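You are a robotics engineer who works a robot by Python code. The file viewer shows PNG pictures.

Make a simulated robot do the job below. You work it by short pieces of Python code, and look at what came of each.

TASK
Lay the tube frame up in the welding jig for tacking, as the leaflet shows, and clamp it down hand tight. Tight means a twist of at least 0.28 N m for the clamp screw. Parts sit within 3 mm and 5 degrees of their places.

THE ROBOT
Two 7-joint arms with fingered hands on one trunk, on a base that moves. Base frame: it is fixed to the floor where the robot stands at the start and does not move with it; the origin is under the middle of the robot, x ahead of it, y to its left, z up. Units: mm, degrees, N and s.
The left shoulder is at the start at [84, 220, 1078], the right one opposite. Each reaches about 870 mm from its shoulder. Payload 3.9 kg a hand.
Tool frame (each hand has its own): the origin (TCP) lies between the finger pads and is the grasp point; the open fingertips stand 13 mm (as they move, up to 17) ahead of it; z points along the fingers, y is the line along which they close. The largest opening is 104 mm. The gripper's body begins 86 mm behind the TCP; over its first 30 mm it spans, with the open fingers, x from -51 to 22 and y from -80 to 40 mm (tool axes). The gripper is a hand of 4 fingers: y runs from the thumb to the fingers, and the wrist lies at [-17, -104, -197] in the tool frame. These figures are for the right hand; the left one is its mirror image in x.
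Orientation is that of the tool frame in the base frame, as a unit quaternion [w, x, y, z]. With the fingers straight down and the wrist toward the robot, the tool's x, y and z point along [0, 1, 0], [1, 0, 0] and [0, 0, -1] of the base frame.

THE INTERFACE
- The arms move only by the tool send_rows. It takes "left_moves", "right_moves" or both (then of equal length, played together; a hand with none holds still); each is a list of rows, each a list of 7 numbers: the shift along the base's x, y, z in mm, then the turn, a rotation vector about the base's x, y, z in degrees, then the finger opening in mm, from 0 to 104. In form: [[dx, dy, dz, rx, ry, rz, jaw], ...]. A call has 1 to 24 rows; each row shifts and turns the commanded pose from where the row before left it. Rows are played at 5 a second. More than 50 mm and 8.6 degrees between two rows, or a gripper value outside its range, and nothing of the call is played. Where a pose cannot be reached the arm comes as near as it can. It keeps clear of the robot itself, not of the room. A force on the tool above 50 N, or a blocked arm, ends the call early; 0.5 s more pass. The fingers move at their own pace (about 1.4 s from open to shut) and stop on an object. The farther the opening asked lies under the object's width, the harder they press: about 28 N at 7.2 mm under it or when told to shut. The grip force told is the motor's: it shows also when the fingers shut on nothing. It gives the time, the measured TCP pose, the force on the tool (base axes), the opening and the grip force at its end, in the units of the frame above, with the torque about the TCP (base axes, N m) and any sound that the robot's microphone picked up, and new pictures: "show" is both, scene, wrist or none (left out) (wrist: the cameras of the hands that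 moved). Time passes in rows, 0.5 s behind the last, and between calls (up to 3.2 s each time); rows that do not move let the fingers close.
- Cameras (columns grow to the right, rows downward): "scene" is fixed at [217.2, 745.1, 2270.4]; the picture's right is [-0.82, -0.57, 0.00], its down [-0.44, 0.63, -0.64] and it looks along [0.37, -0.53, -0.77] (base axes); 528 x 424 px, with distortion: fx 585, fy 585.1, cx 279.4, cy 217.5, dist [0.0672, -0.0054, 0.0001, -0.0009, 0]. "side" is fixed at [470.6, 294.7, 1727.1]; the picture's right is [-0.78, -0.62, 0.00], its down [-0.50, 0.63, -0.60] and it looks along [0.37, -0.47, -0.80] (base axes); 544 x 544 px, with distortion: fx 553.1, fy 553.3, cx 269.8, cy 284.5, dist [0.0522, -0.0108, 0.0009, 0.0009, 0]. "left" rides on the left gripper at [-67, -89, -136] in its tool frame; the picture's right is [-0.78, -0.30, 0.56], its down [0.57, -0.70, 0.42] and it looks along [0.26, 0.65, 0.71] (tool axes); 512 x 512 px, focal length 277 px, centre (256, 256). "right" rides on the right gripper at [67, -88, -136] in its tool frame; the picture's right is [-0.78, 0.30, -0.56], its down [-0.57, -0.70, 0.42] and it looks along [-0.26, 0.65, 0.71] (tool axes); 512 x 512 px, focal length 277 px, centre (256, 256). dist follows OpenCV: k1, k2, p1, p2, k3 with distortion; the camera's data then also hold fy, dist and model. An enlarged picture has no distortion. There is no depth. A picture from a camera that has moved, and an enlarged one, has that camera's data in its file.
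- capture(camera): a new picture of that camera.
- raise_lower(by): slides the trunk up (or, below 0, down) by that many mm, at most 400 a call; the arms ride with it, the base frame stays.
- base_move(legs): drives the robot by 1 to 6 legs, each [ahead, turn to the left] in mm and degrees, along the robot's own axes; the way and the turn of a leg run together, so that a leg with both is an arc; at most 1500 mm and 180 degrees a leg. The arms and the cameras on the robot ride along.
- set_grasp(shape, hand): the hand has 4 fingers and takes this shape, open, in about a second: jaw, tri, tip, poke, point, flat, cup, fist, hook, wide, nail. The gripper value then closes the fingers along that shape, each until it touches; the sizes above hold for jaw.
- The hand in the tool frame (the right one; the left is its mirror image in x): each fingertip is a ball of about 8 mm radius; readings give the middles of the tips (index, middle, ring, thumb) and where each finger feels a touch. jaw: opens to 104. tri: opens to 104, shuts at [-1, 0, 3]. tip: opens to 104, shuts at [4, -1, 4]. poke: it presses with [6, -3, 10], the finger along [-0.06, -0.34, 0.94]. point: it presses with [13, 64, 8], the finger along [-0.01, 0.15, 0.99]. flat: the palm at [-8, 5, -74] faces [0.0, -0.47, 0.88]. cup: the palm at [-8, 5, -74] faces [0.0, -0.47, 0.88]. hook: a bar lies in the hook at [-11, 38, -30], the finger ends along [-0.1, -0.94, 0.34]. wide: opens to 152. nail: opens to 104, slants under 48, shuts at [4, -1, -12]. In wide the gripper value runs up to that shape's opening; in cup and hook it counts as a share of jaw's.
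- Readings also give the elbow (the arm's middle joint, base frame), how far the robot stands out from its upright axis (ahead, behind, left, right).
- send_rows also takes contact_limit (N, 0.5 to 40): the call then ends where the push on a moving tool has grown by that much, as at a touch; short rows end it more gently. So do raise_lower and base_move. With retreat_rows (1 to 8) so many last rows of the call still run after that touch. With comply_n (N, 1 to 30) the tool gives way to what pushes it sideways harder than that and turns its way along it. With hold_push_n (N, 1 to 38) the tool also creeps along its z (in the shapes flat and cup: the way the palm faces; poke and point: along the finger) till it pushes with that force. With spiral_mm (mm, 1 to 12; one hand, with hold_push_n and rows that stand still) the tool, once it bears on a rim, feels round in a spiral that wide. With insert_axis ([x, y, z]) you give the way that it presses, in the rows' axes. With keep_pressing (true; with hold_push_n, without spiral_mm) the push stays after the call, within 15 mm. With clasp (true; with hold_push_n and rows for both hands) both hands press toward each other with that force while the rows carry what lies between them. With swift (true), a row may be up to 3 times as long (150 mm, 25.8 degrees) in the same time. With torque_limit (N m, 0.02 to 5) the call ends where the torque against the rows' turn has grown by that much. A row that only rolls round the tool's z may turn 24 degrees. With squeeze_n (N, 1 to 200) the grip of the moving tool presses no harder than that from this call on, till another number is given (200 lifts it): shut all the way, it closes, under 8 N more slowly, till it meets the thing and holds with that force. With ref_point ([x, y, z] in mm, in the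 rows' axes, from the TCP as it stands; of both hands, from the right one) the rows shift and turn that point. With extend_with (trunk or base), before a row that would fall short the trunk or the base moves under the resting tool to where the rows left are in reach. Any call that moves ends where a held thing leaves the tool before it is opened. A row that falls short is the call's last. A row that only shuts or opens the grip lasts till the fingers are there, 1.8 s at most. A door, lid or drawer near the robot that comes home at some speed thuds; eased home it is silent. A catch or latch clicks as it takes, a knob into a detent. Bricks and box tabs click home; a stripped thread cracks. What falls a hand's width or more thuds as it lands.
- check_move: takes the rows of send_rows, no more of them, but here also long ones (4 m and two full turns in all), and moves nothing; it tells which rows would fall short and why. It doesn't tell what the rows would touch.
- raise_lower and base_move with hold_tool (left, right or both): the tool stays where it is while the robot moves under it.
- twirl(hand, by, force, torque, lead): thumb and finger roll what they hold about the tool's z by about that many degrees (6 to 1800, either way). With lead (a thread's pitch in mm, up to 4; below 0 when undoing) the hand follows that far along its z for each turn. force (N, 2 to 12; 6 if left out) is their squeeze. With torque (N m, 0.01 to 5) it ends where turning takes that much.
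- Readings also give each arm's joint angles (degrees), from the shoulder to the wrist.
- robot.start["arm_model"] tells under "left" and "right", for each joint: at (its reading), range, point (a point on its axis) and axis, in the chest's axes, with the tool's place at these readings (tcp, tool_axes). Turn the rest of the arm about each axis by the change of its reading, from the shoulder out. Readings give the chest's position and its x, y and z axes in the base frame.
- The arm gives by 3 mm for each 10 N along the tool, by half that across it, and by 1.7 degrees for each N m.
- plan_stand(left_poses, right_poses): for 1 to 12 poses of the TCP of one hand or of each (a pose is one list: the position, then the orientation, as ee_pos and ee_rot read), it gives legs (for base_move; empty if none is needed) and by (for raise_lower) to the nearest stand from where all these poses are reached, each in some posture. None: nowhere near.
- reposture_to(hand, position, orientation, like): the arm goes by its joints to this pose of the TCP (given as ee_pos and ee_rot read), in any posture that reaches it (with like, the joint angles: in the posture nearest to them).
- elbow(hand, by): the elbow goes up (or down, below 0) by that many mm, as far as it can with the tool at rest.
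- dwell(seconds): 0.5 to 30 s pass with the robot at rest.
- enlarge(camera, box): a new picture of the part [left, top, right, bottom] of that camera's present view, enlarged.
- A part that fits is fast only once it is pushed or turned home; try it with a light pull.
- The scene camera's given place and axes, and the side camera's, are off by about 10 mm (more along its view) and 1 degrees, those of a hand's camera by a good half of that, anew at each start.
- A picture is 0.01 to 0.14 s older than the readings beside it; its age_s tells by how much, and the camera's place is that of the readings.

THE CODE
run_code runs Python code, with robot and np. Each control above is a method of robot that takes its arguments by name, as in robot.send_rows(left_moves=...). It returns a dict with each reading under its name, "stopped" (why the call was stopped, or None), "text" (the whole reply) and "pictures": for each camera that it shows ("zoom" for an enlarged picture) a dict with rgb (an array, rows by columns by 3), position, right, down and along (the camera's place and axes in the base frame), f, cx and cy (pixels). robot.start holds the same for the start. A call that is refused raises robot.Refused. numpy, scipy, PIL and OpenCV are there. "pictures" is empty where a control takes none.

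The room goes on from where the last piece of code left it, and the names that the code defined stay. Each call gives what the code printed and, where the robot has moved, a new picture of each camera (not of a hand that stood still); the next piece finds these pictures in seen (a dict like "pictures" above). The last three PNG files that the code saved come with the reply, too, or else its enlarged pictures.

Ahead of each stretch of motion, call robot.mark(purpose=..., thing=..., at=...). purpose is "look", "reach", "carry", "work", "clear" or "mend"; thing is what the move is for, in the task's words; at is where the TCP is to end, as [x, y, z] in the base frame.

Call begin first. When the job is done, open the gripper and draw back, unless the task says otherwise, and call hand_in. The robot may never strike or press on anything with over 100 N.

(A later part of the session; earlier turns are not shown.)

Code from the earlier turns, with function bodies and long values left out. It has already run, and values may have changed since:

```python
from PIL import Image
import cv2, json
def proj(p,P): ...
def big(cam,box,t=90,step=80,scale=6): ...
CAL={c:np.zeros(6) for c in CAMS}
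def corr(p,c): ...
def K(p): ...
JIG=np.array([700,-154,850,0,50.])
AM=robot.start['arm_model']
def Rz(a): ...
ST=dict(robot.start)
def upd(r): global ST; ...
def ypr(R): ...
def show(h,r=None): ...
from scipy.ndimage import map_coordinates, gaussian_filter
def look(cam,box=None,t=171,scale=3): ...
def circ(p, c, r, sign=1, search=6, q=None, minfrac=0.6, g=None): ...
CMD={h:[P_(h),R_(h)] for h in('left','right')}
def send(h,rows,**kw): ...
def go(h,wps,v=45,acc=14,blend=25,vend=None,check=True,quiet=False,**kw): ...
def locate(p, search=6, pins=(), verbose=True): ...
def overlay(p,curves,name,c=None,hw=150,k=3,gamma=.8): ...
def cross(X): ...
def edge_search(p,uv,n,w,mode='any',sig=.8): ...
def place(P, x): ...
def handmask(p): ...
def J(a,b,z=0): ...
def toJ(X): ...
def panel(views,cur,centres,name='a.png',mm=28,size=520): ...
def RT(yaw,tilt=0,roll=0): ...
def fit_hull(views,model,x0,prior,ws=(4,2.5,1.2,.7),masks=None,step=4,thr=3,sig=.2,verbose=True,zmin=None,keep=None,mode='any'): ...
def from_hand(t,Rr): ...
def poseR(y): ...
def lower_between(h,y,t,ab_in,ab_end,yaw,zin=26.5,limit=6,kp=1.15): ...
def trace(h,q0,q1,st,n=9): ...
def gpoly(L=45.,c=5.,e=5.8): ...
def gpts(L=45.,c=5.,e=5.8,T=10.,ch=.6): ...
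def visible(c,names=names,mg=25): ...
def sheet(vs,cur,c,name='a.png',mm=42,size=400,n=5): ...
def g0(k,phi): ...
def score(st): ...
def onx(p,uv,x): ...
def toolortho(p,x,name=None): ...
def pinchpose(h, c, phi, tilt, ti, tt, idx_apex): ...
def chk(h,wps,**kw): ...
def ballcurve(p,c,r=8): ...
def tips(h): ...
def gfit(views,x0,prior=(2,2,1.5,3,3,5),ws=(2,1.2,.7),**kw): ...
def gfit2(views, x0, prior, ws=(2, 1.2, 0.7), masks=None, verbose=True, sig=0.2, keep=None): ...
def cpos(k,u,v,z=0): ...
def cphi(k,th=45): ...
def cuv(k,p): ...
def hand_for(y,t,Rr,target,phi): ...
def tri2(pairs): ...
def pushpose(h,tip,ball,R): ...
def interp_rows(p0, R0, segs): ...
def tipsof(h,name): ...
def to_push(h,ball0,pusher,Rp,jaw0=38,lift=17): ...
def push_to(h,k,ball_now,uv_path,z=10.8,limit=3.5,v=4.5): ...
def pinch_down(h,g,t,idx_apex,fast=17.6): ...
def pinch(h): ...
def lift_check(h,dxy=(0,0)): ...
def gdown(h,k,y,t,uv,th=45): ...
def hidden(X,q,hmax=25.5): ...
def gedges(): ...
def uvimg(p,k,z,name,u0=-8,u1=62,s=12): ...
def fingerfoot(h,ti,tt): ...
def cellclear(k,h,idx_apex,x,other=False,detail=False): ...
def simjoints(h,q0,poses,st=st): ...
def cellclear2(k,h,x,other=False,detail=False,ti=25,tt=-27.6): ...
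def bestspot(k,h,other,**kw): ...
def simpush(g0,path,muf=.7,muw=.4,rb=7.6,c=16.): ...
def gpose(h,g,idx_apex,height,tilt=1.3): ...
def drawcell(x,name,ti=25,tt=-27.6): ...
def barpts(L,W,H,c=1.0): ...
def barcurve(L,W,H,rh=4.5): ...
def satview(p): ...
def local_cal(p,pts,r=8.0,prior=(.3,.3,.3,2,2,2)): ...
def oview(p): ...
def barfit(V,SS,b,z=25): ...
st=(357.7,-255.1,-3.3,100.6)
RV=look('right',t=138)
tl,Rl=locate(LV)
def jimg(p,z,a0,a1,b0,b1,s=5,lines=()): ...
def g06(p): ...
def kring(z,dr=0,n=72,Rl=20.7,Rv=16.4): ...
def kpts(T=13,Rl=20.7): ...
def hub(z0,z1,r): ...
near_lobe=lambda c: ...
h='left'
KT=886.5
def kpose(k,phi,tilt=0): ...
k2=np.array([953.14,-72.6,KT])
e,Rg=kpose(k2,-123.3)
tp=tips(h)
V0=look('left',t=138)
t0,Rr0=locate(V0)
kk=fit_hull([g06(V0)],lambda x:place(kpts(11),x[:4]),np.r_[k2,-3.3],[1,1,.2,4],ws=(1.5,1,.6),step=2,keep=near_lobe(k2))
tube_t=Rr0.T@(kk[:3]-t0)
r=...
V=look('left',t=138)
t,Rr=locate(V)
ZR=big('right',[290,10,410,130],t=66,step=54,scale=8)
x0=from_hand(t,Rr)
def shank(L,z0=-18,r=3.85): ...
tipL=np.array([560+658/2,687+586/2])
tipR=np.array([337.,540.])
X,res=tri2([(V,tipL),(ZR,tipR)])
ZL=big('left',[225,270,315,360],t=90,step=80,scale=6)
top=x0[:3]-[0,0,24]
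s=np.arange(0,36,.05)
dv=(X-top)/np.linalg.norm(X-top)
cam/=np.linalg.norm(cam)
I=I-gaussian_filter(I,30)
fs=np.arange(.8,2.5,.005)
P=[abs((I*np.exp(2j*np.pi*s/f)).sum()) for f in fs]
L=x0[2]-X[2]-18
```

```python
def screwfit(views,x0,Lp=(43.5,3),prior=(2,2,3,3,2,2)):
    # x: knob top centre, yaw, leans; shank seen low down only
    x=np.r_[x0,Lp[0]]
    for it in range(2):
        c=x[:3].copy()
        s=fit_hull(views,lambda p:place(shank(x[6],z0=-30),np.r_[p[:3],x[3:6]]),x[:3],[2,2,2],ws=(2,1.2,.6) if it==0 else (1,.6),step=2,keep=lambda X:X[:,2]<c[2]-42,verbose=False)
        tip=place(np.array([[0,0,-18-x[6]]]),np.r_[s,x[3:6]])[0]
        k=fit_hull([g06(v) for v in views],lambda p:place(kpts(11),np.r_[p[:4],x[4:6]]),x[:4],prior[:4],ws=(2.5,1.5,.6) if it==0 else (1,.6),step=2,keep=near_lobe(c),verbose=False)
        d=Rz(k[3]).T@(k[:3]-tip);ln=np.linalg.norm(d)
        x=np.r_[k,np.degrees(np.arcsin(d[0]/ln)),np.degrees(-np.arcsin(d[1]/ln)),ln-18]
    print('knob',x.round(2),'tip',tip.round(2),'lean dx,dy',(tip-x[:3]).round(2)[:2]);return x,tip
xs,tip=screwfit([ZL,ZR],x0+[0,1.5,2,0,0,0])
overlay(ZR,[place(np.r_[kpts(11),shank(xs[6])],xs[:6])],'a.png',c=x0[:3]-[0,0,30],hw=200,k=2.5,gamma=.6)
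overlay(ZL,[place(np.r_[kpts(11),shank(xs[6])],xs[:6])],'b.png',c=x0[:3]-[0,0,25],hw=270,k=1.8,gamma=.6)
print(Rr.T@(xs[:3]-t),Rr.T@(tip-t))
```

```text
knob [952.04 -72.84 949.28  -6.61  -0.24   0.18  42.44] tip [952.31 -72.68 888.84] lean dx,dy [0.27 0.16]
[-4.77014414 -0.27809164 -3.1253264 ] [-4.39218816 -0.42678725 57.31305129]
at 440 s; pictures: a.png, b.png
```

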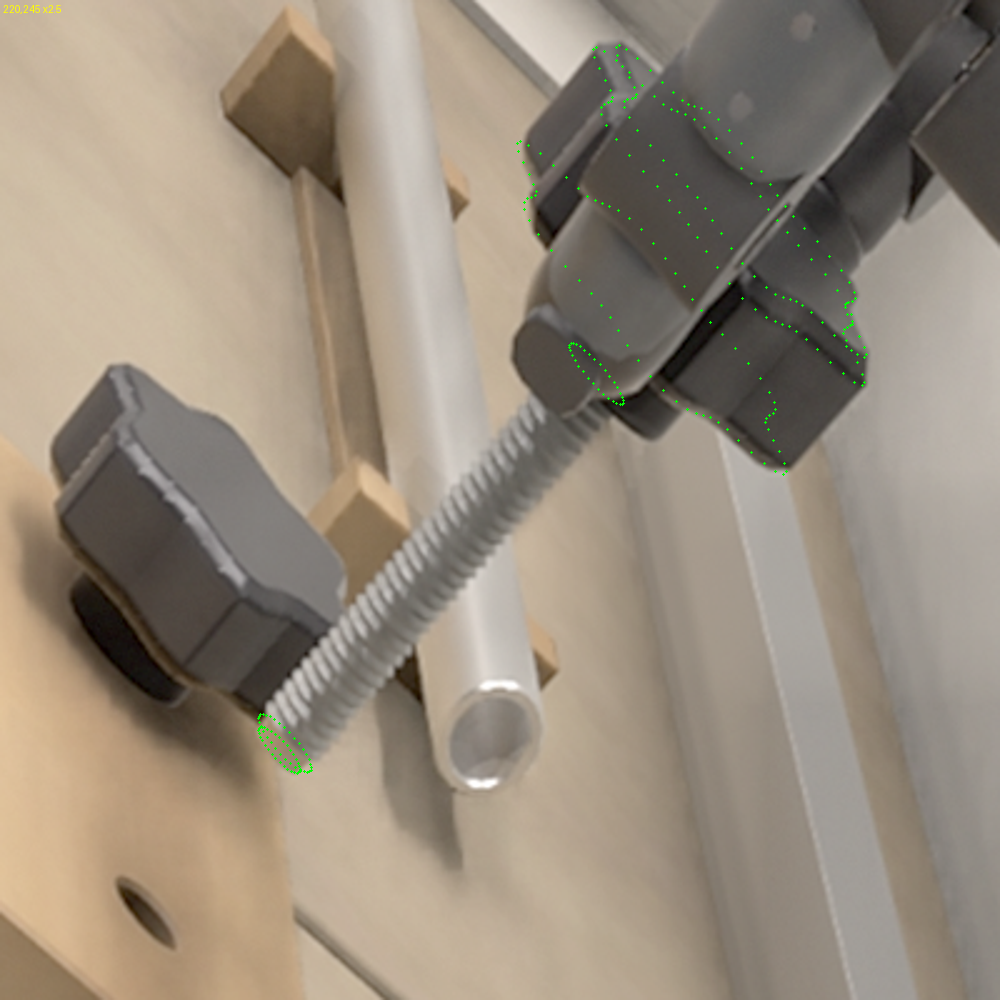

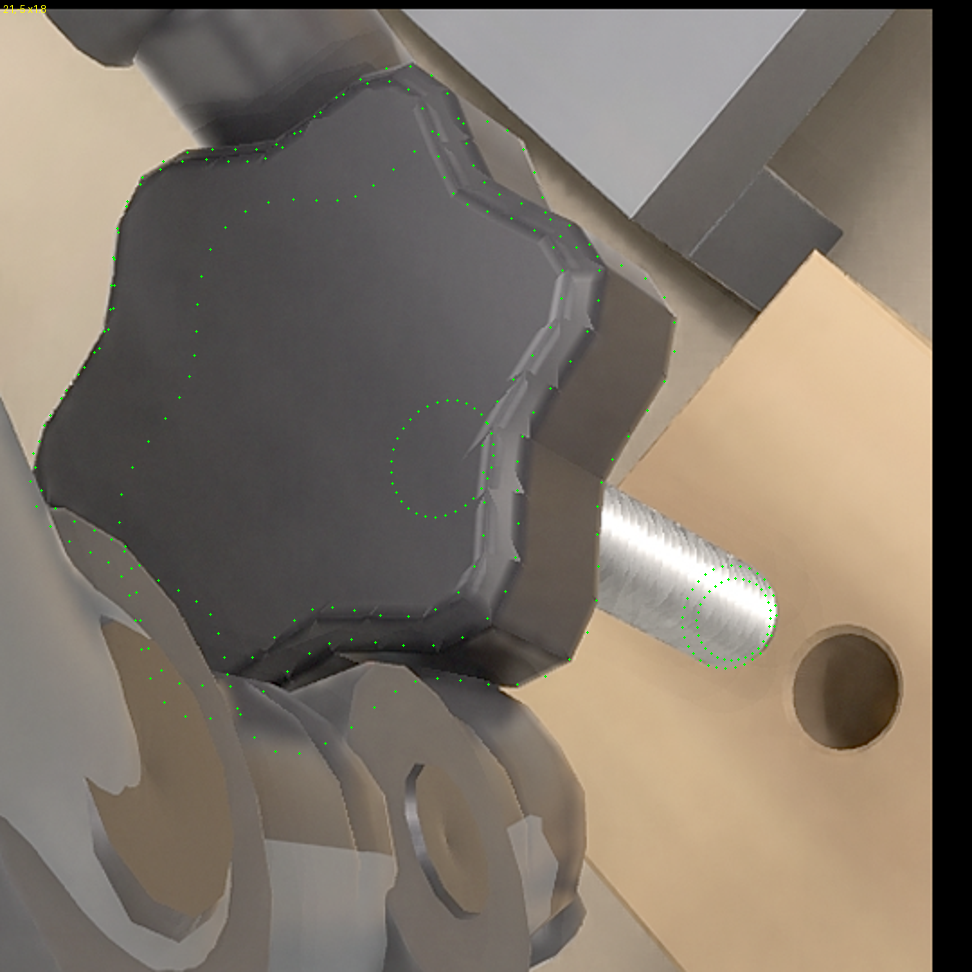

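```python
tube_t=Rr.T@(xs[:3]-t);tube_R=Rr.T@poseR(xs[:6]);TIP=Rr.T@(tip-t);SL=xs[6]
CMD[h]=[t.copy(),Rr.copy()]
RH=Rz(-10)@Rr;holeF=J(99.85,250.1,37)
eH=holeF+[0,0,5]-RH@TIP
ST.pop('left_touch',None)
r=go(h,[(np.r_[t[0]-25,t[1]-45,eH[2]+12],),(eH+[14,30,12],RH),(eH,)],v=38,acc=8,vend=4,blend=28)
def screwlook(c):
    V=look('left',t=138);t,Rr=locate(V)
    ZL=big('left',[225,270,315,360],t=90,step=80,scale=6);ZL['cam']='left';ZL['own']=V['own']
    uv=proj(corr(dict(robot.capture(camera='right')['pictures']['right']),CAL['right']+RV['own']),c).round().astype(int)
    u0,v0=np.clip(uv-60,0,392)
    ZR=big('right',[int(u0),int(v0),int(u0)+120,int(v0)+120],t=66,step=54,scale=8);ZR['cam']='right';ZR['own']=RV['own']
    return V,t,Rr,ZL,ZR
V,t,Rr,ZL,ZR=screwlook(holeF+[0,0,28])
x0=from_hand(t,Rr);print(x0,toJ(t+Rr@TIP))
xs,tip=screwfit([ZL,ZR],x0,(SL,1));print('tip J',toJ(tip))
for p in (ZL,ZR):
    o=circ(p,holeF-[0,0,.4],4.6,search=2,minfrac=.3);print(None if o is None else toJ(o[0]))
cur=[place(np.r_[kpts(11),shank(xs[6])],xs[:6]),holeF+hub(0,0,5)]
overlay(ZR,cur,'a.png',c=x0[:3]-[0,0,35],hw=360,k=1.4,gamma=.6)
overlay(ZL,cur,'b.png',c=x0[:3]-[0,0,25],hw=270,k=1.8,gamma=.6)
```

```text
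t=443.4 left pos [ 785.8 -409.2  949.9] ypr [-122.52    0.25    0.05] F [0.0, -0.3, -0.3] T [-0.02, 0.0, 0.0] gap 34.2 grip 9.9 stop None
    left_fingertips: [[-8.4, 24.3, 4.1], [11.1, -1.5, -56.5], [30.7, -4.6, -63.8], [1.0, -24.9, 2.9]]
    left_touch: [[-9.2, 19.7, 3.9], -, -, [0.7, -19.5, 2.9]]
    left_joint angles: [101.1, 34.5, -90.9, 98.3, 134.1, -47.8, -54.3]
    left joints allow a turn about the tool's z of: [140.0, -50.0]
located: n 5 rms px 0.04 own [-0.04  0.    0.02 -0.3   3.11 -1.06] sd [0.31 0.33 0.18] tcp [ 787.85 -409.72  949.87] ypr [-122.54    0.12    0.04] tcp-cmd [ 0.78 -0.8   1.18]
[ 783.96867279 -406.9233018   952.99454679  -16.59221684   -0.45233096    0.13876715] [100.8731629  250.94858848  43.16592288]
knob [ 784.38 -406.67  953.4   -17.8    -0.22    0.16   41.43] tip [ 784.65 -406.58  893.97] lean dx,dy [0.27 0.09]
tip J [101.03929497 250.59988641  44.5823203 ]
[ 99.74670937 250.61345834  36.6       ]
[100.01151469 250.66677324  36.6       ]
at 443 s; pictures: scene, left, side, a.png, b.png
```

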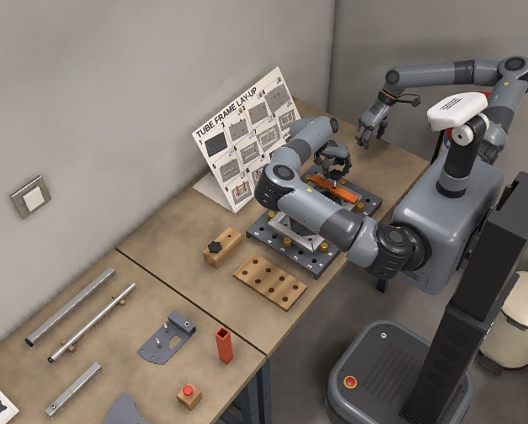

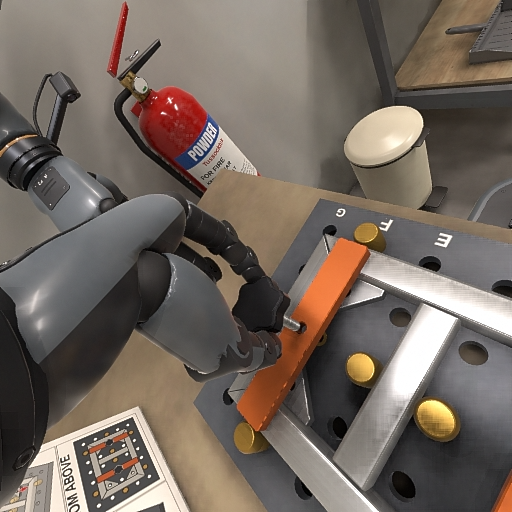

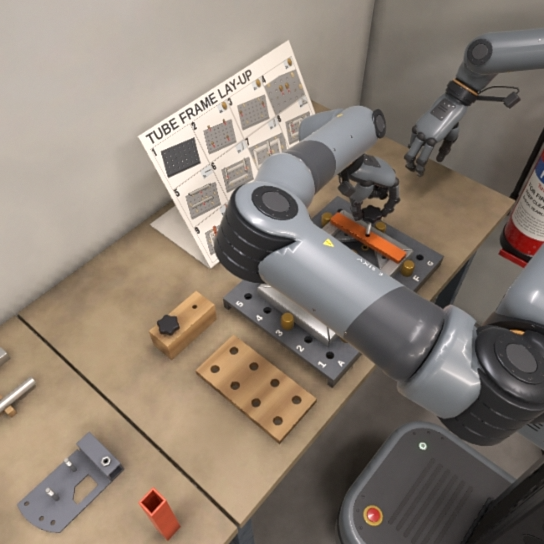

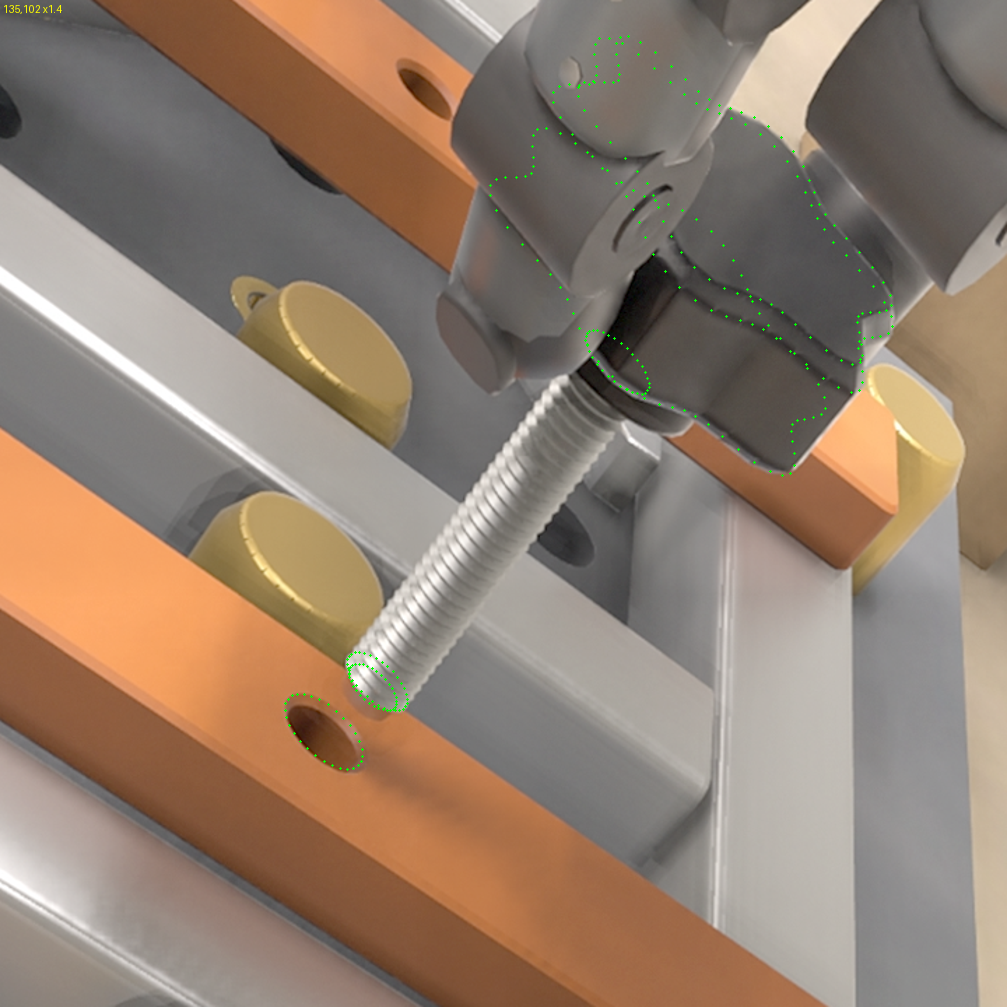

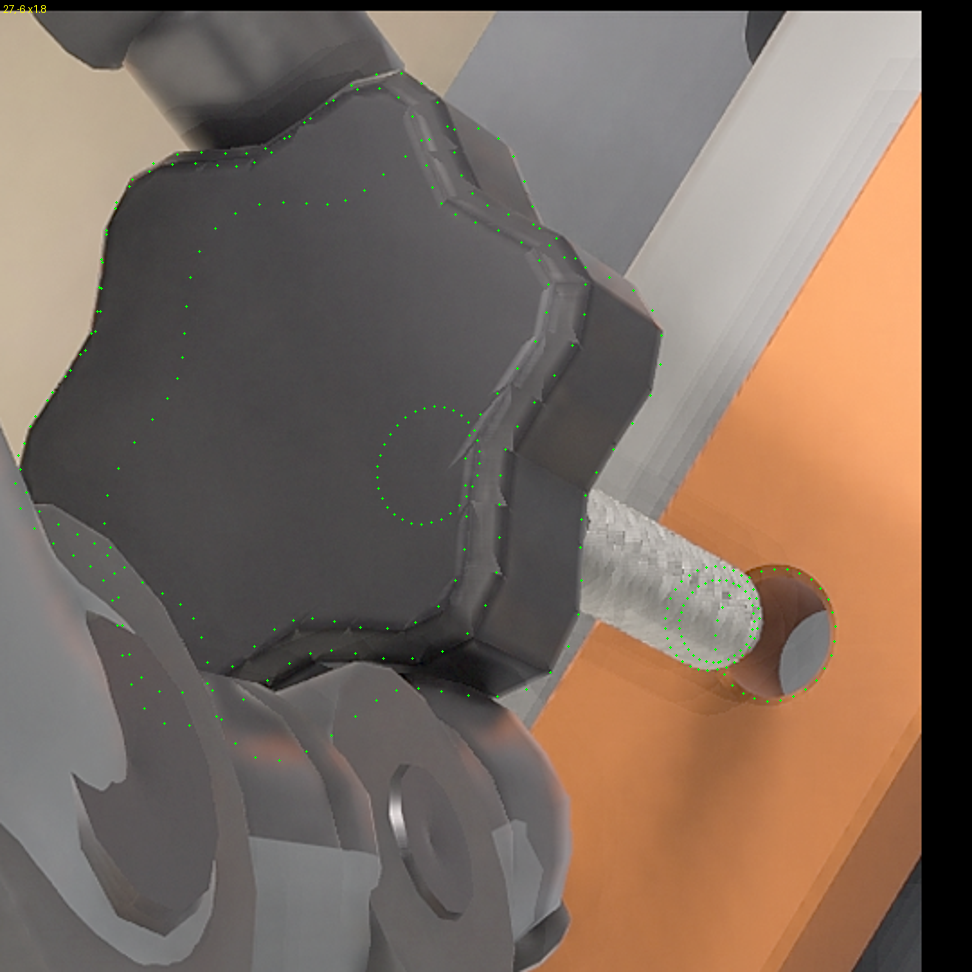

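```python
s=np.arange(0,30,.05);top=xs[:3]-[0,0,27];cam=K(ZR)['position']-top;cam[2]=0;cam/=np.linalg.norm(cam)
I=cv2.remap(ZR['rgb'].mean(2).astype(np.float32),*[a[None].astype(np.float32) for a in proj(K(ZR),top+s[:,None]*[0,0,-1]+3.8*cam).T],cv2.INTER_CUBIC)[0]
I=I-gaussian_filter(I,30);P=[abs((I*np.exp(2j*np.pi*s/f)).sum()) for f in fs];print('pitch',fs[np.argmax(P)])
CMD[h]=[t.copy(),Rr.copy()]
d=J(99.9,250.2,0)-J(101.0,250.7,0)
e=t+d;e[2]=JIG[2]+57.3   # tip on the plate
ST.pop('left_touch',None)
r=go(h,[(e+[0,0,40.5],),(e+[0,0,33],)],v=1.6,acc=1.2,vend=1.6,blend=1,contact_limit=2.5)
if not r['stopped']:
    r=go(h,[(e+[0,0,3],)],v=5,acc=3,vend=2,contact_limit=2.5)
V,t,Rr,ZL,ZR=screwlook(holeF+[0,0,5])
print('tip J',toJ(t+Rr@TIP))
x0=from_hand(t,Rr)
cur=[place(np.r_[kpts(11),shank(SL)],x0),holeF+hub(0,0,5)]
overlay(ZR,cur,'a.png',c=holeF+[0,0,5],hw=360,k=1.4,gamma=.6)
overlay(V,cur,'b.png',c=x0[:3]-[0,0,25],hw=270,k=1.8,gamma=.6)
```

```text
pitch 1.2500000000000004
t=445.3 left pos [ 785.7 -406.9  940.5] ypr [-122.52    0.11   -0.03] F [-0.7, -0.3, -0.3] T [0.03, -0.01, 0.02] gap 34.2 grip 10.1 stop None
    left_fingertips: [[-8.4, 24.3, 4.1], [11.1, -1.5, -56.5], [30.7, -4.6, -63.8], [1.0, -24.9, 2.9]]
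    left_touch: [[-8.3, 19.0, 4.2], -, -, [-0.5, -19.9, 2.5]]
    left_joint angles: [100.2, 34.2, -91.5, 98.5, 133.2, -47.0, -54.4]
    left joints allow a turn about the tool's z of: [140.0, -50.0]
t=447.4 left pos [ 786.3 -407.9  909.8] ypr [-122.52    0.11   -0.03] F [0.1, -0.8, -0.1] T [0.01, -0.02, 0.04] gap 34.2 grip 10.3 stop None
    left_fingertips: [[-8.4, 24.3, 4.1], [11.1, -1.5, -56.5], [30.7, -4.6, -63.8], [1.0, -24.9, 2.9]]
    left_touch: [[-9.3, 19.3, 3.9], -, -, [-0.7, -20.0, 4.1]]
    left_joint angles: [97.5, 32.2, -93.5, 97.4, 131.2, -44.4, -55.7]
    left joints allow a turn about the tool's z of: [140.0, -40.0]
located: n 2 rms px 0.05 own [-0.03  0.    0.01 -0.27  2.29 -1.51] sd [0.36 0.31 0.37] tcp [ 786.72 -408.6   908.06] ypr [-122.55    0.04    0.06] tcp-cmd [-0.06  0.56 -1.63]
tip J [ 99.66843616 249.97067295   1.35618712]
at 447 s; pictures: scene, left, side, a.png, b.png
```

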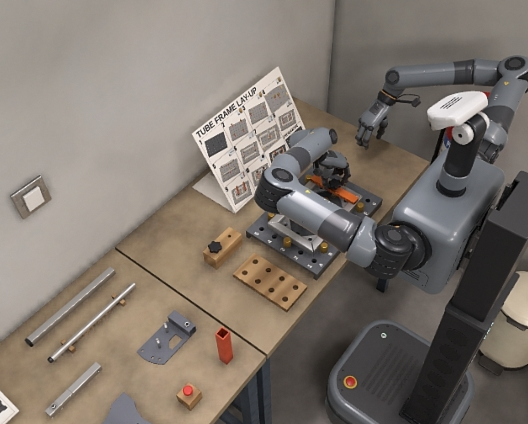

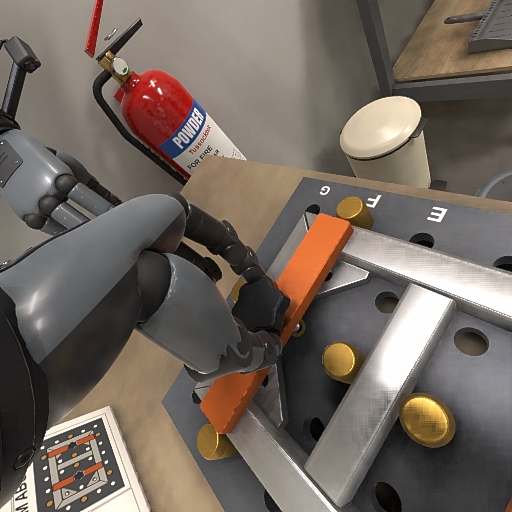

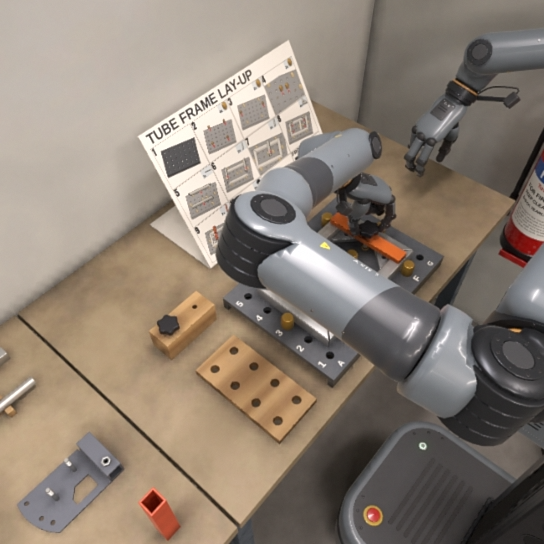

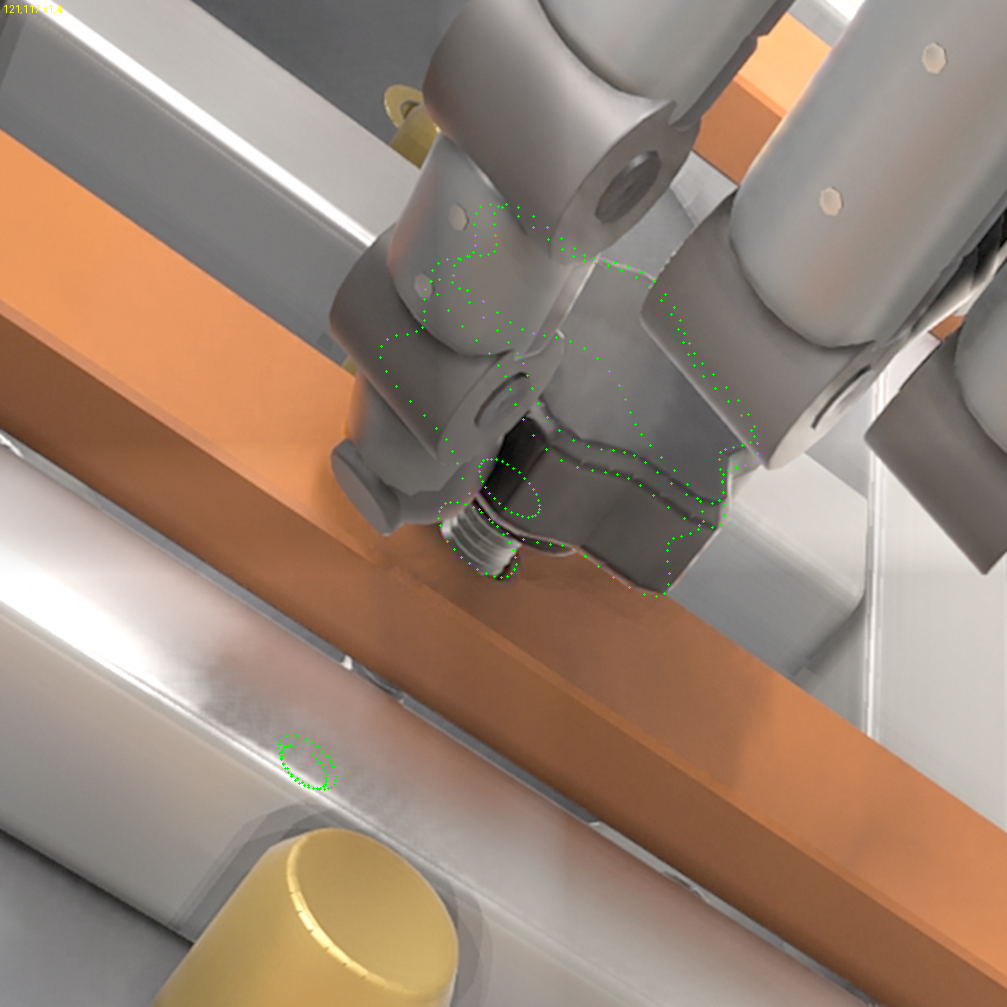

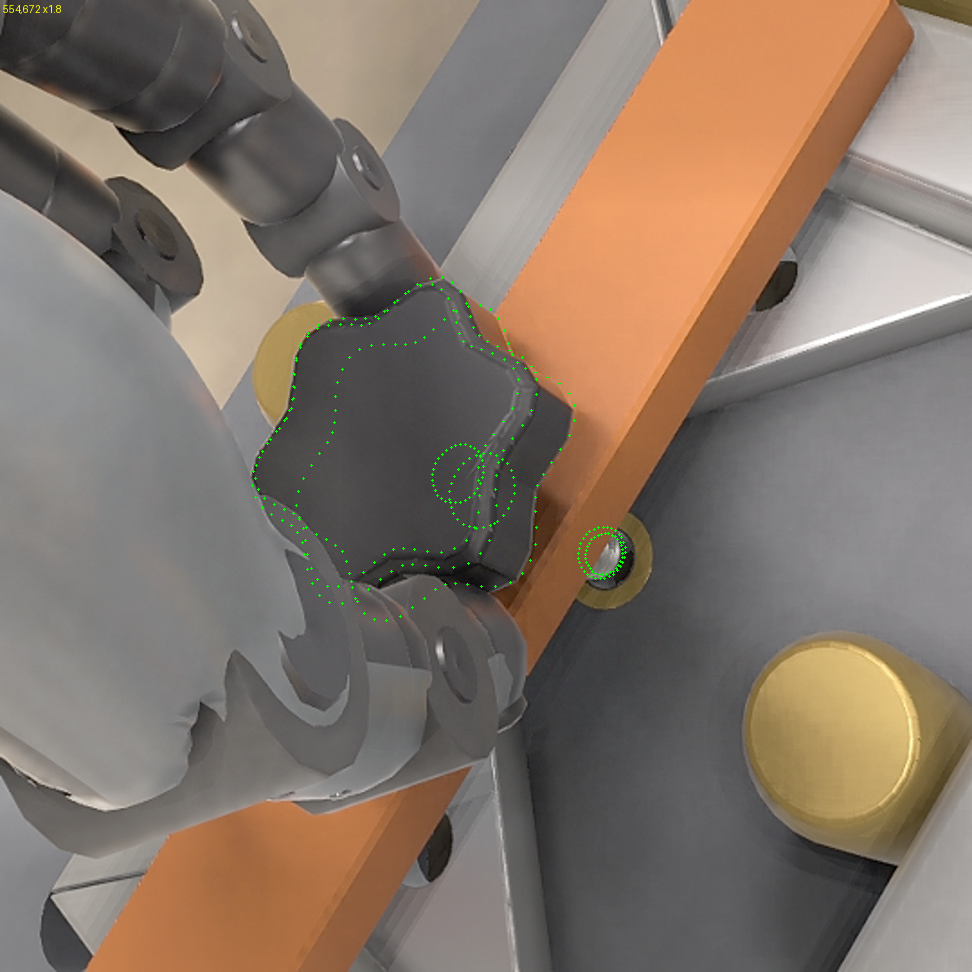

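```python
ST.pop('left_touch',None)
r=send(h,[[0,0,-.8,0,0,0,0]]*7,contact_limit=3);show(h,r)
def knobz(ZR,x0,views=None):
    k=fit_hull([g06(v) for v in (views or [ZR])],lambda p:place(kpts(11),p),x0[:4],[.7,.7,3,6],ws=(2.5,1.5,.6),step=2,keep=near_lobe(x0),verbose=False)
    print('knob top J',toJ(k[:3]).round(2),'yaw',round(k[3],1));return k
V,t,Rr,ZL,ZR=screwlook(holeF+[0,0,5])
print('tip J',toJ(t+Rr@TIP))
x0=from_hand(t,Rr);kn=knobz(ZR,x0,[ZL,ZR])
cur=[place(kpts(11),kn),holeF+hub(0,0,5)]
overlay(ZR,cur,'a.png',c=holeF+[0,0,5],hw=240,k=2,gamma=.6)
overlay(ZL,cur+[J(100,250,0)+hub(0,0,4)],'b.png',c=x0[:3]-[0,0,25],hw=270,k=1.8,gamma=.6)
```

```text
t=449.2 left pos [ 785.8 -408.6  906.7] ypr [-122.52    0.25    0.05] F [0.5, 0.0, 1.9] T [-0.05, 0.0, 0.03] gap 34.1 grip 9.8 stop stopped in row 7 (left hand): the force on the tool changed by as much as was asked; the commanded pose now lies on the row's line, as far along as the tool got
    left_fingertips: [[-8.4, 24.3, 4.1], [11.1, -1.5, -56.5], [30.7, -4.6, -63.8], [0.7, -26.8, 3.6]]
    left_touch: [[-9.1, 18.6, 4.2], -, -, [0.6, -20.4, 2.5]]
    left_joint angles: [97.1, 32.0, -93.5, 97.1, 130.9, -44.5, -55.7]
    left joints allow a turn about the tool's z of: [140.0, -40.0]
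    stopped in row 7 (left hand): the force on the tool changed by as much as was asked; the commanded pose now lies on the row's line, as far along as the tool got
located: n 2 rms px 0.09 own [-0.04 -0.    0.   -0.39  3.23 -1.29] sd [0.35 0.31 0.36] tcp [ 786.89 -408.86  905.8 ] ypr [-122.59    0.1    -0.02] tcp-cmd [ 1.09 -0.26 -0.9 ]
tip J [ 99.81457345 250.13266721  -0.90632888]
knob top J [ 99.96 250.09  59.97] yaw -18.0
at 449 s; pictures: scene, side, a.png, b.png
```

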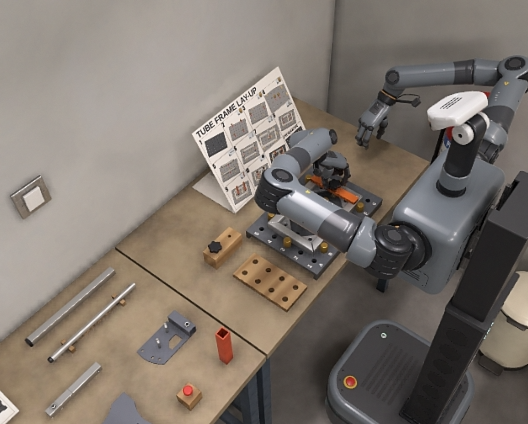

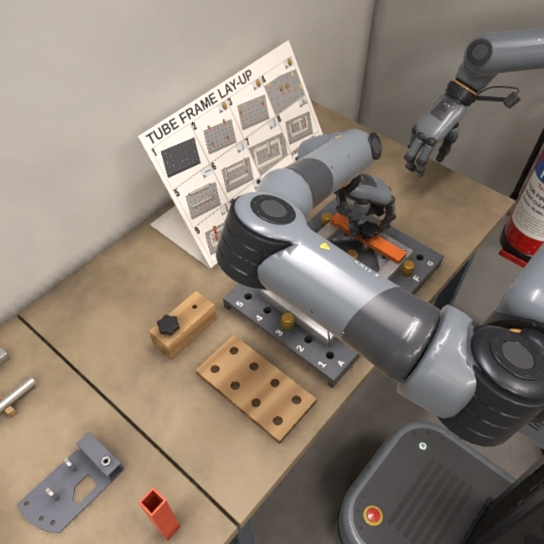

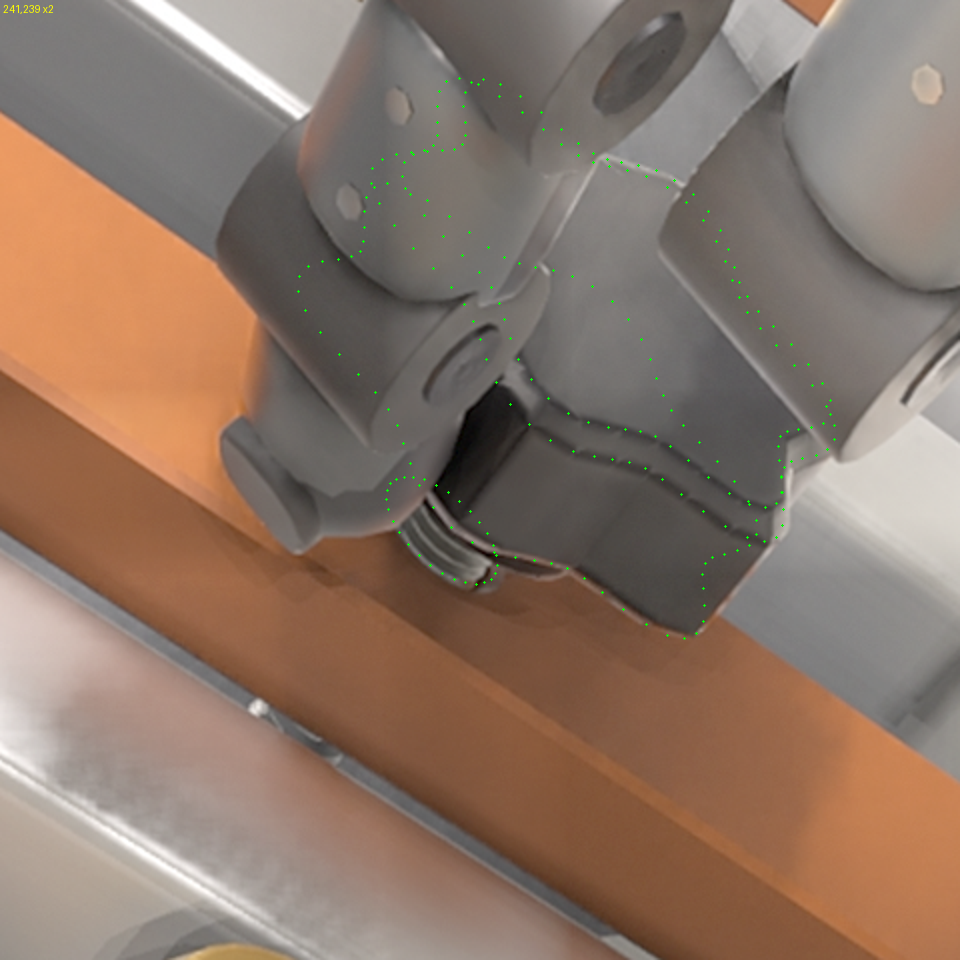

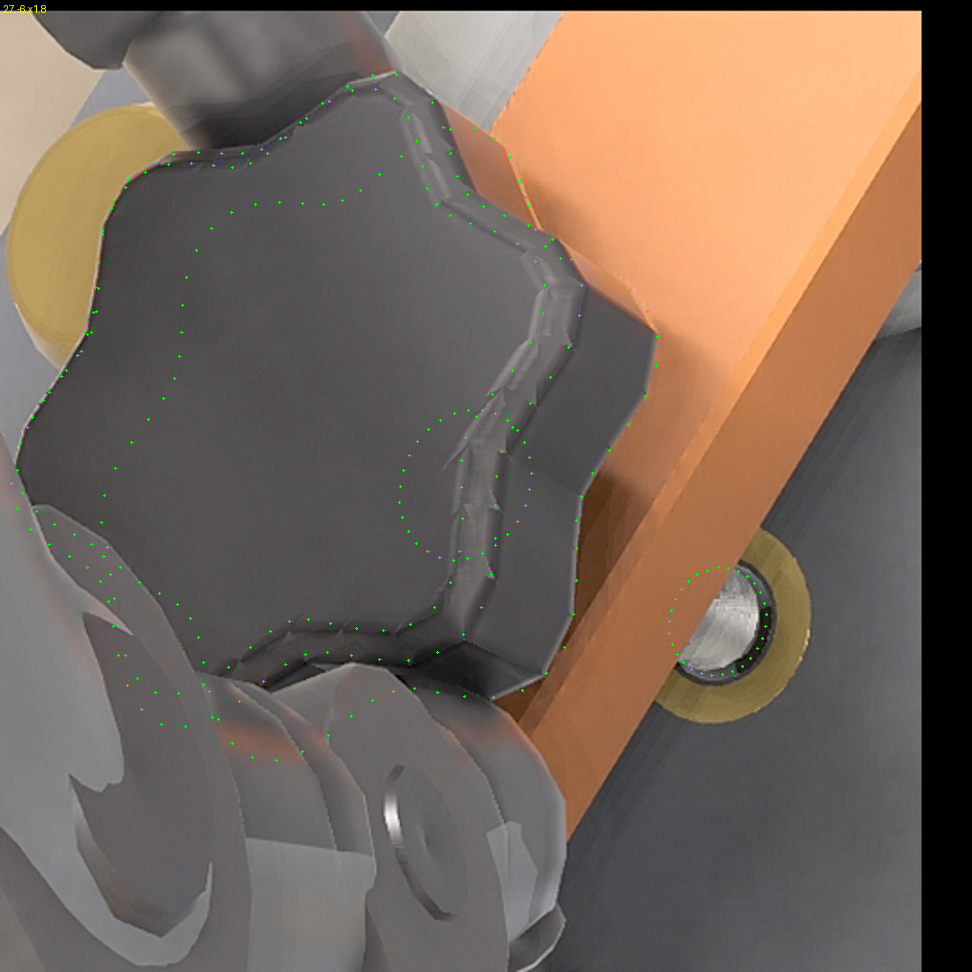

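```python
robot.mark(purpose='work',thing='first clamp screw',at=[float(v) for v in t-[0,0,4]])
t_a=ST['time_s'];ST.pop('left_touch',None)
r=upd(robot.twirl(hand='left',by=180,force=8,lead=1.25));print(r['text'])
V,t,Rr,ZL,ZR=screwlook(holeF+[0,0,5])
def knobscan(ZL,ZR,c,z):
    best=None
    for ph in range(-60,0,12):
        k=fit_hull([g06(ZL),g06(ZR)],lambda p:place(kpts(11),p),np.r_[c[:2],z,ph],[.7,.7,2,8],ws=(2,1.2,.6),step=3,keep=near_lobe(c),verbose=False)
        q=K(ZL);P=place(kring(-1.5,n=120),k);uv=proj(q,P);tn=np.roll(uv,-1,0)-np.roll(uv,1,0);n=np.c_[tn[:,1],-tn[:,0]];n/=np.linalg.norm(n,axis=1)[:,None]
        ok=handmask(ZL)(uv);o,m=edge_search(g06(ZL),uv[ok],n[ok],3);sc=np.minimum(m,12).mean()
        if best is None or sc>best[0]: best=(sc,k)
    k=best[1];print('knob top J',toJ(k[:3]).round(2),'yaw',round(k[3]%60-60,1),'score',round(best[0],1));return k
kn=knobscan(ZL,ZR,J(100,250,0),kn[2])
cur=[place(kpts(11),kn),holeF+hub(0,0,5)]
overlay(ZR,cur,'a.png',c=holeF+[0,0,5],hw=240,k=2,gamma=.6)
overlay(ZL,cur+[J(100,250,0)+hub(0,0,4)],'b.png',c=x0[:3]-[0,0,25],hw=270,k=1.8,gamma=.6)
```

```text
time_s: 465.5
left_ee_pos: [782.5, -404.7, 907.3]
left_ee_rot: [-0.002, -0.688, 0.725, 0.001]
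left_ft_force: [-0.6, 0.2, 0.0]
left_mean force: [-0.08, 0.41, -0.76]
left_wrist_torque: [-0.01, 0.02, 0.0]
left_finger_gap: 45.2
left_grasp_force: 0.1
left_shape: tip
left_fingertips: [[-9.1, 29.1, 3.9], [10.9, -3.2, -46.2], [30.4, -7.3, -53.9], [-0.5, -30.6, 1.6]]
left_joint angles: [77.9, 8.6, -65.4, 70.6, 110.3, -102.4, -100.8]
left_elbow: [731.9, -109.6, 1125.8]
right_ee_pos: [776.5, -639.8, 916.5]
right_ee_rot: [-0.001, 0.154, 0.988, 0.0]
right_ft_force: [0.1, 0.8, 0.2]
right_mean force: [-0.09, -0.09, -0.02]
right_wrist_torque: [-0.02, -0.02, 0.01]
right_finger_gap: 48.7
right_grasp_force: 0.0
right_shape: tri
right_fingertips: [[10.0, 32.3, 3.1], [-9.9, 32.0, 4.1], [-29.8, -7.4, -54.0], [-0.6, -33.4, 3.1]]
right_joint angles: [11.0, 104.0, -23.2, 112.9, 135.0, -55.9, -70.9]
right_elbow: [435.9, -763.6, 1239.4]
trunk travel left (down, up): [-629.0, 311.0]
robot x, y, heading: [357.6, -257.4, -3.3]
stands out: [591.0, 243.0, 290.0, 575.0]
chest position: [356.2, -255.5, 1176.5]
chest axes: [[0.9985, -0.0546, -0.0001], [0.0546, 0.9985, 0.0002], [0.0001, -0.0002, 1.0]]
fingers rolled: 180.0
strokes: 3
located: n 5 rms px 0.16 own [-0.02  0.01 -0.02  1.21  4.41 -2.68] sd [0.27 0.29 0.15] tcp [ 784.15 -405.12  905.15] ypr [176.92  -0.32   0.17] tcp-cmd [-1.65  3.48 -1.55]
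knob top J [100.09 249.94  59.61] yaw -16.2 score 7.9
at 466 s; pictures: scene, left, side, a.png, b.png
```

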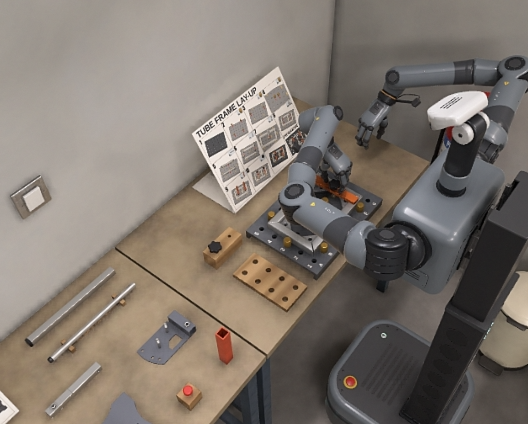

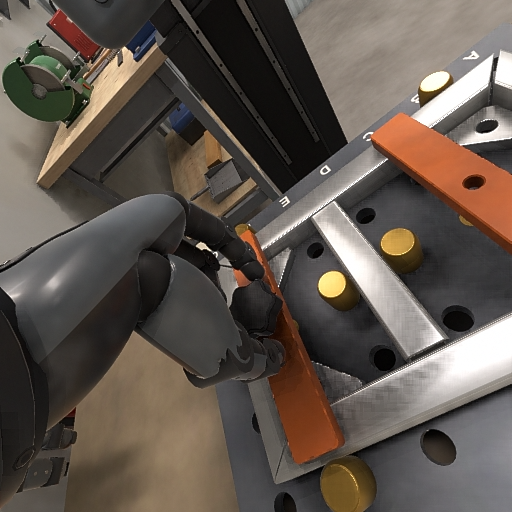

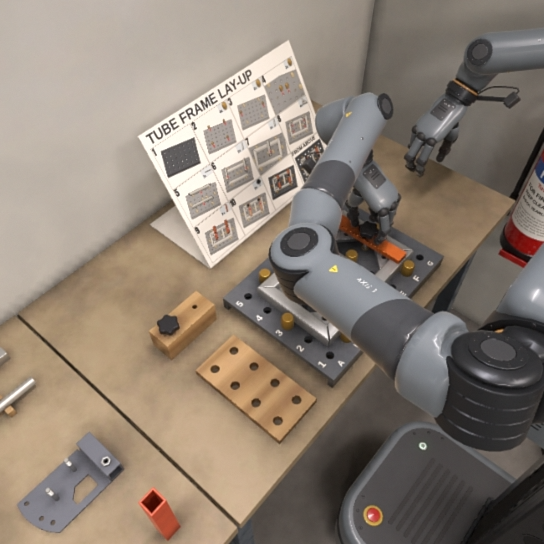

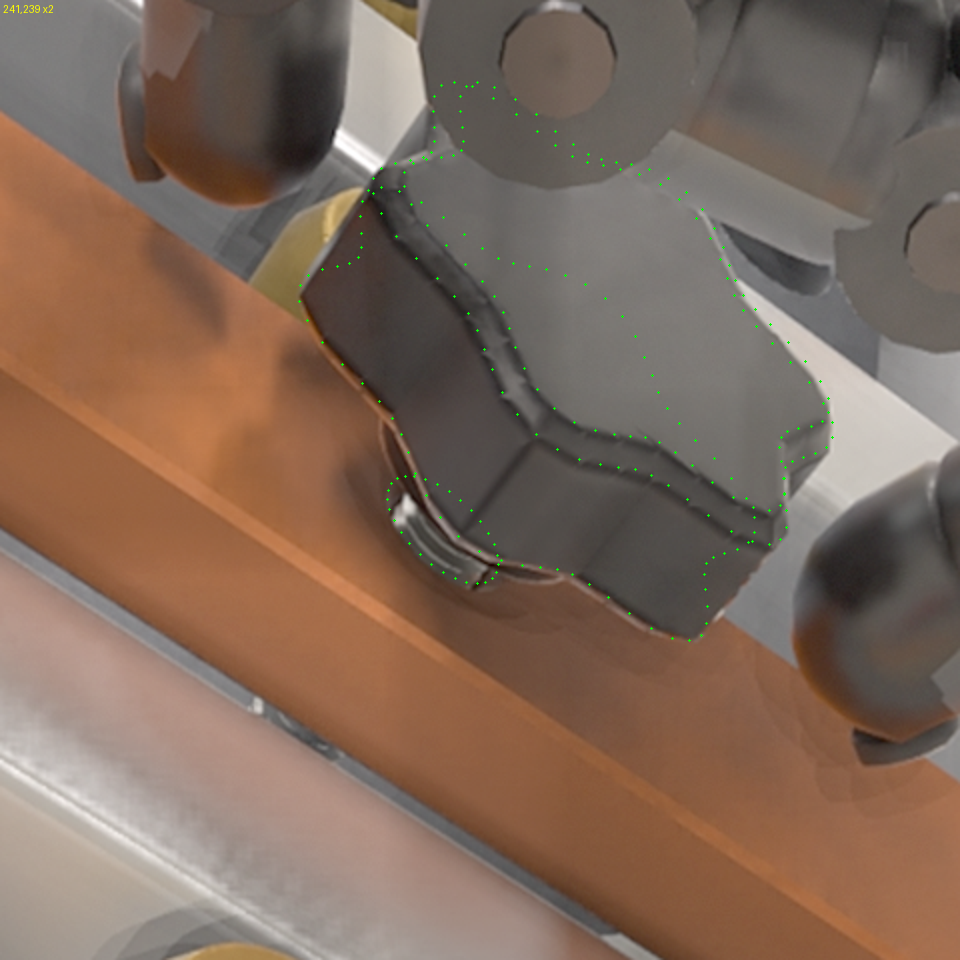

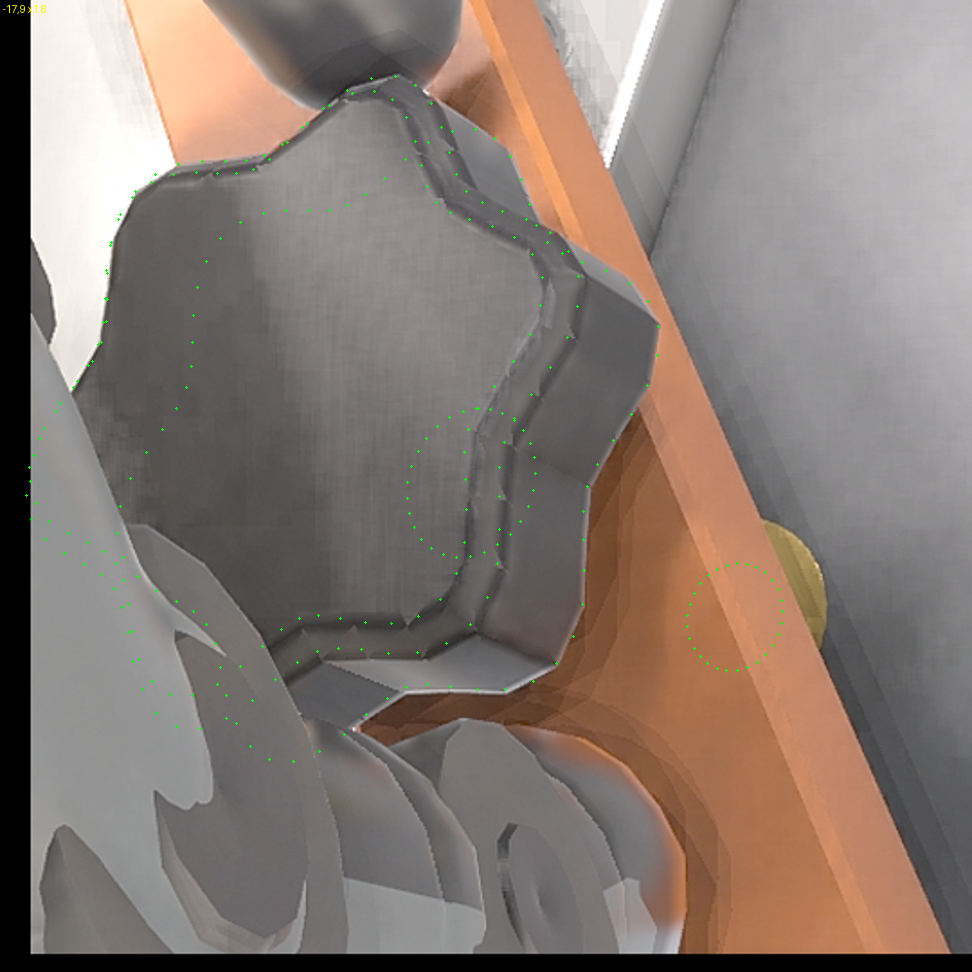

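```python
print(AM['left']['range'])
AX=np.array([-4.6,-.4,0])   # screw axis in the tool frame
def axpose(c,yaw,z): R=RT(yaw);p=np.array(c,float)-R@AX;p[2]=z;return p,R
cF=J(100,250,0);CMD[h]=[t.copy(),Rr.copy()]
print(axpose(cF,177,t[2])[0],t)
seq=[(str(yw),*axpose(cF,yw,t[2])) for yw in (-150,-120,-100,-130,-160,-190,-220,-240,-220,-190,-160,-130,-100,-130,-160,-190,-220)]
simjoints(h,ST['left_joint angles'],seq,st=st)
chk(h,[s[1:] for s in seq])
```

```text
[[-66.0, 170.0], [-23.0, 147.0], [-147.0, 147.0], [2.0, 144.0], [-164.0, 164.0], [-115.0, 115.0], [-172.0, 172.0]]
[ 783.01067479 -410.49610252  905.15293969] [ 784.15464525 -405.11931408  905.15293969]
-150 [ 72  19 -64  85 108 -84 -71] err 0.0 min|J6| 84 margin 14 elbow [ 740.  -51. 1109.]
-120 [ 68  30 -66 101  97 -65 -40] err 0.0 min|J6| 65 margin 32 elbow [ 735.    6. 1104.]
-100 [ 67  35 -69 111  82 -56 -13] err 0.0 min|J6| 56 margin 33 elbow [ 728.   33. 1104.]
-130 [ 70  27 -65  96 102 -71 -51] err 0.0 min|J6| 57 margin 34 elbow [ 738.  -12. 1106.]
-160 [ 75  16 -64  80 110 -90 -81] err 0.0 min|J6| 72 margin 25 elbow [ 740.  -71. 1115.]
-190 [  80    6  -66   68  110 -106 -107] err 0.0 min|J6| 91 margin 9 elbow [ 732. -127. 1129.]
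-220 [  86    0  -73   64  109 -114 -132] err 0.0 min|J6| 106 margin 1 elbow [ 722. -164. 1149.]
-240 [  91   -1  -80   67  107 -114 -149] err 0.0 min|J6| 114 margin 0 elbow [ 719. -175. 1168.]
-220 [  87    0  -74   63  110 -113 -133] err 0.0 min|J6| 113 margin 1 elbow [ 722. -164. 1152.]
-190 [  81    6  -67   67  112 -105 -107] err 0.0 min|J6| 105 margin 2 elbow [ 733. -127. 1133.]
-160 [ 76  16 -66  80 112 -88 -81] err 0.0 min|J6| 88 margin 11 elbow [ 742.  -71. 1121.]
-130 [ 72  27 -67  96 105 -69 -52] err 0.0 min|J6| 69 margin 28 elbow [ 740.  -11. 1116.]
-100 [ 70  36 -72 111  84 -53 -13] err 0.0 min|J6| 53 margin 33 elbow [ 733.   34. 1121.]
-130 [ 72  28 -67  96 105 -69 -52] err 0.0 min|J6| 54 margin 34 elbow [ 741.  -11. 1118.]
-160 [ 76  17 -66  80 112 -88 -81] err 0.0 min|J6| 70 margin 27 elbow [ 742.  -70. 1123.]
-190 [  81    6  -68   67  112 -104 -107] err 0.0 min|J6| 89 margin 11 elbow [ 733. -127. 1134.]
-220 [  87    0  -74   63  109 -113 -133] err 0.0 min|J6| 105 margin 2 elbow [ 722. -164. 1152.]
every row is in reach
left fingertips at the last pose, as now bent (base frame): [[762.0, -383.0, 902.0], [774.0, -419.0, 952.0], [765.0, -436.0, 960.0], [802.0, -429.0, 904.0]]
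at 466 s; pictures: scene, side
```

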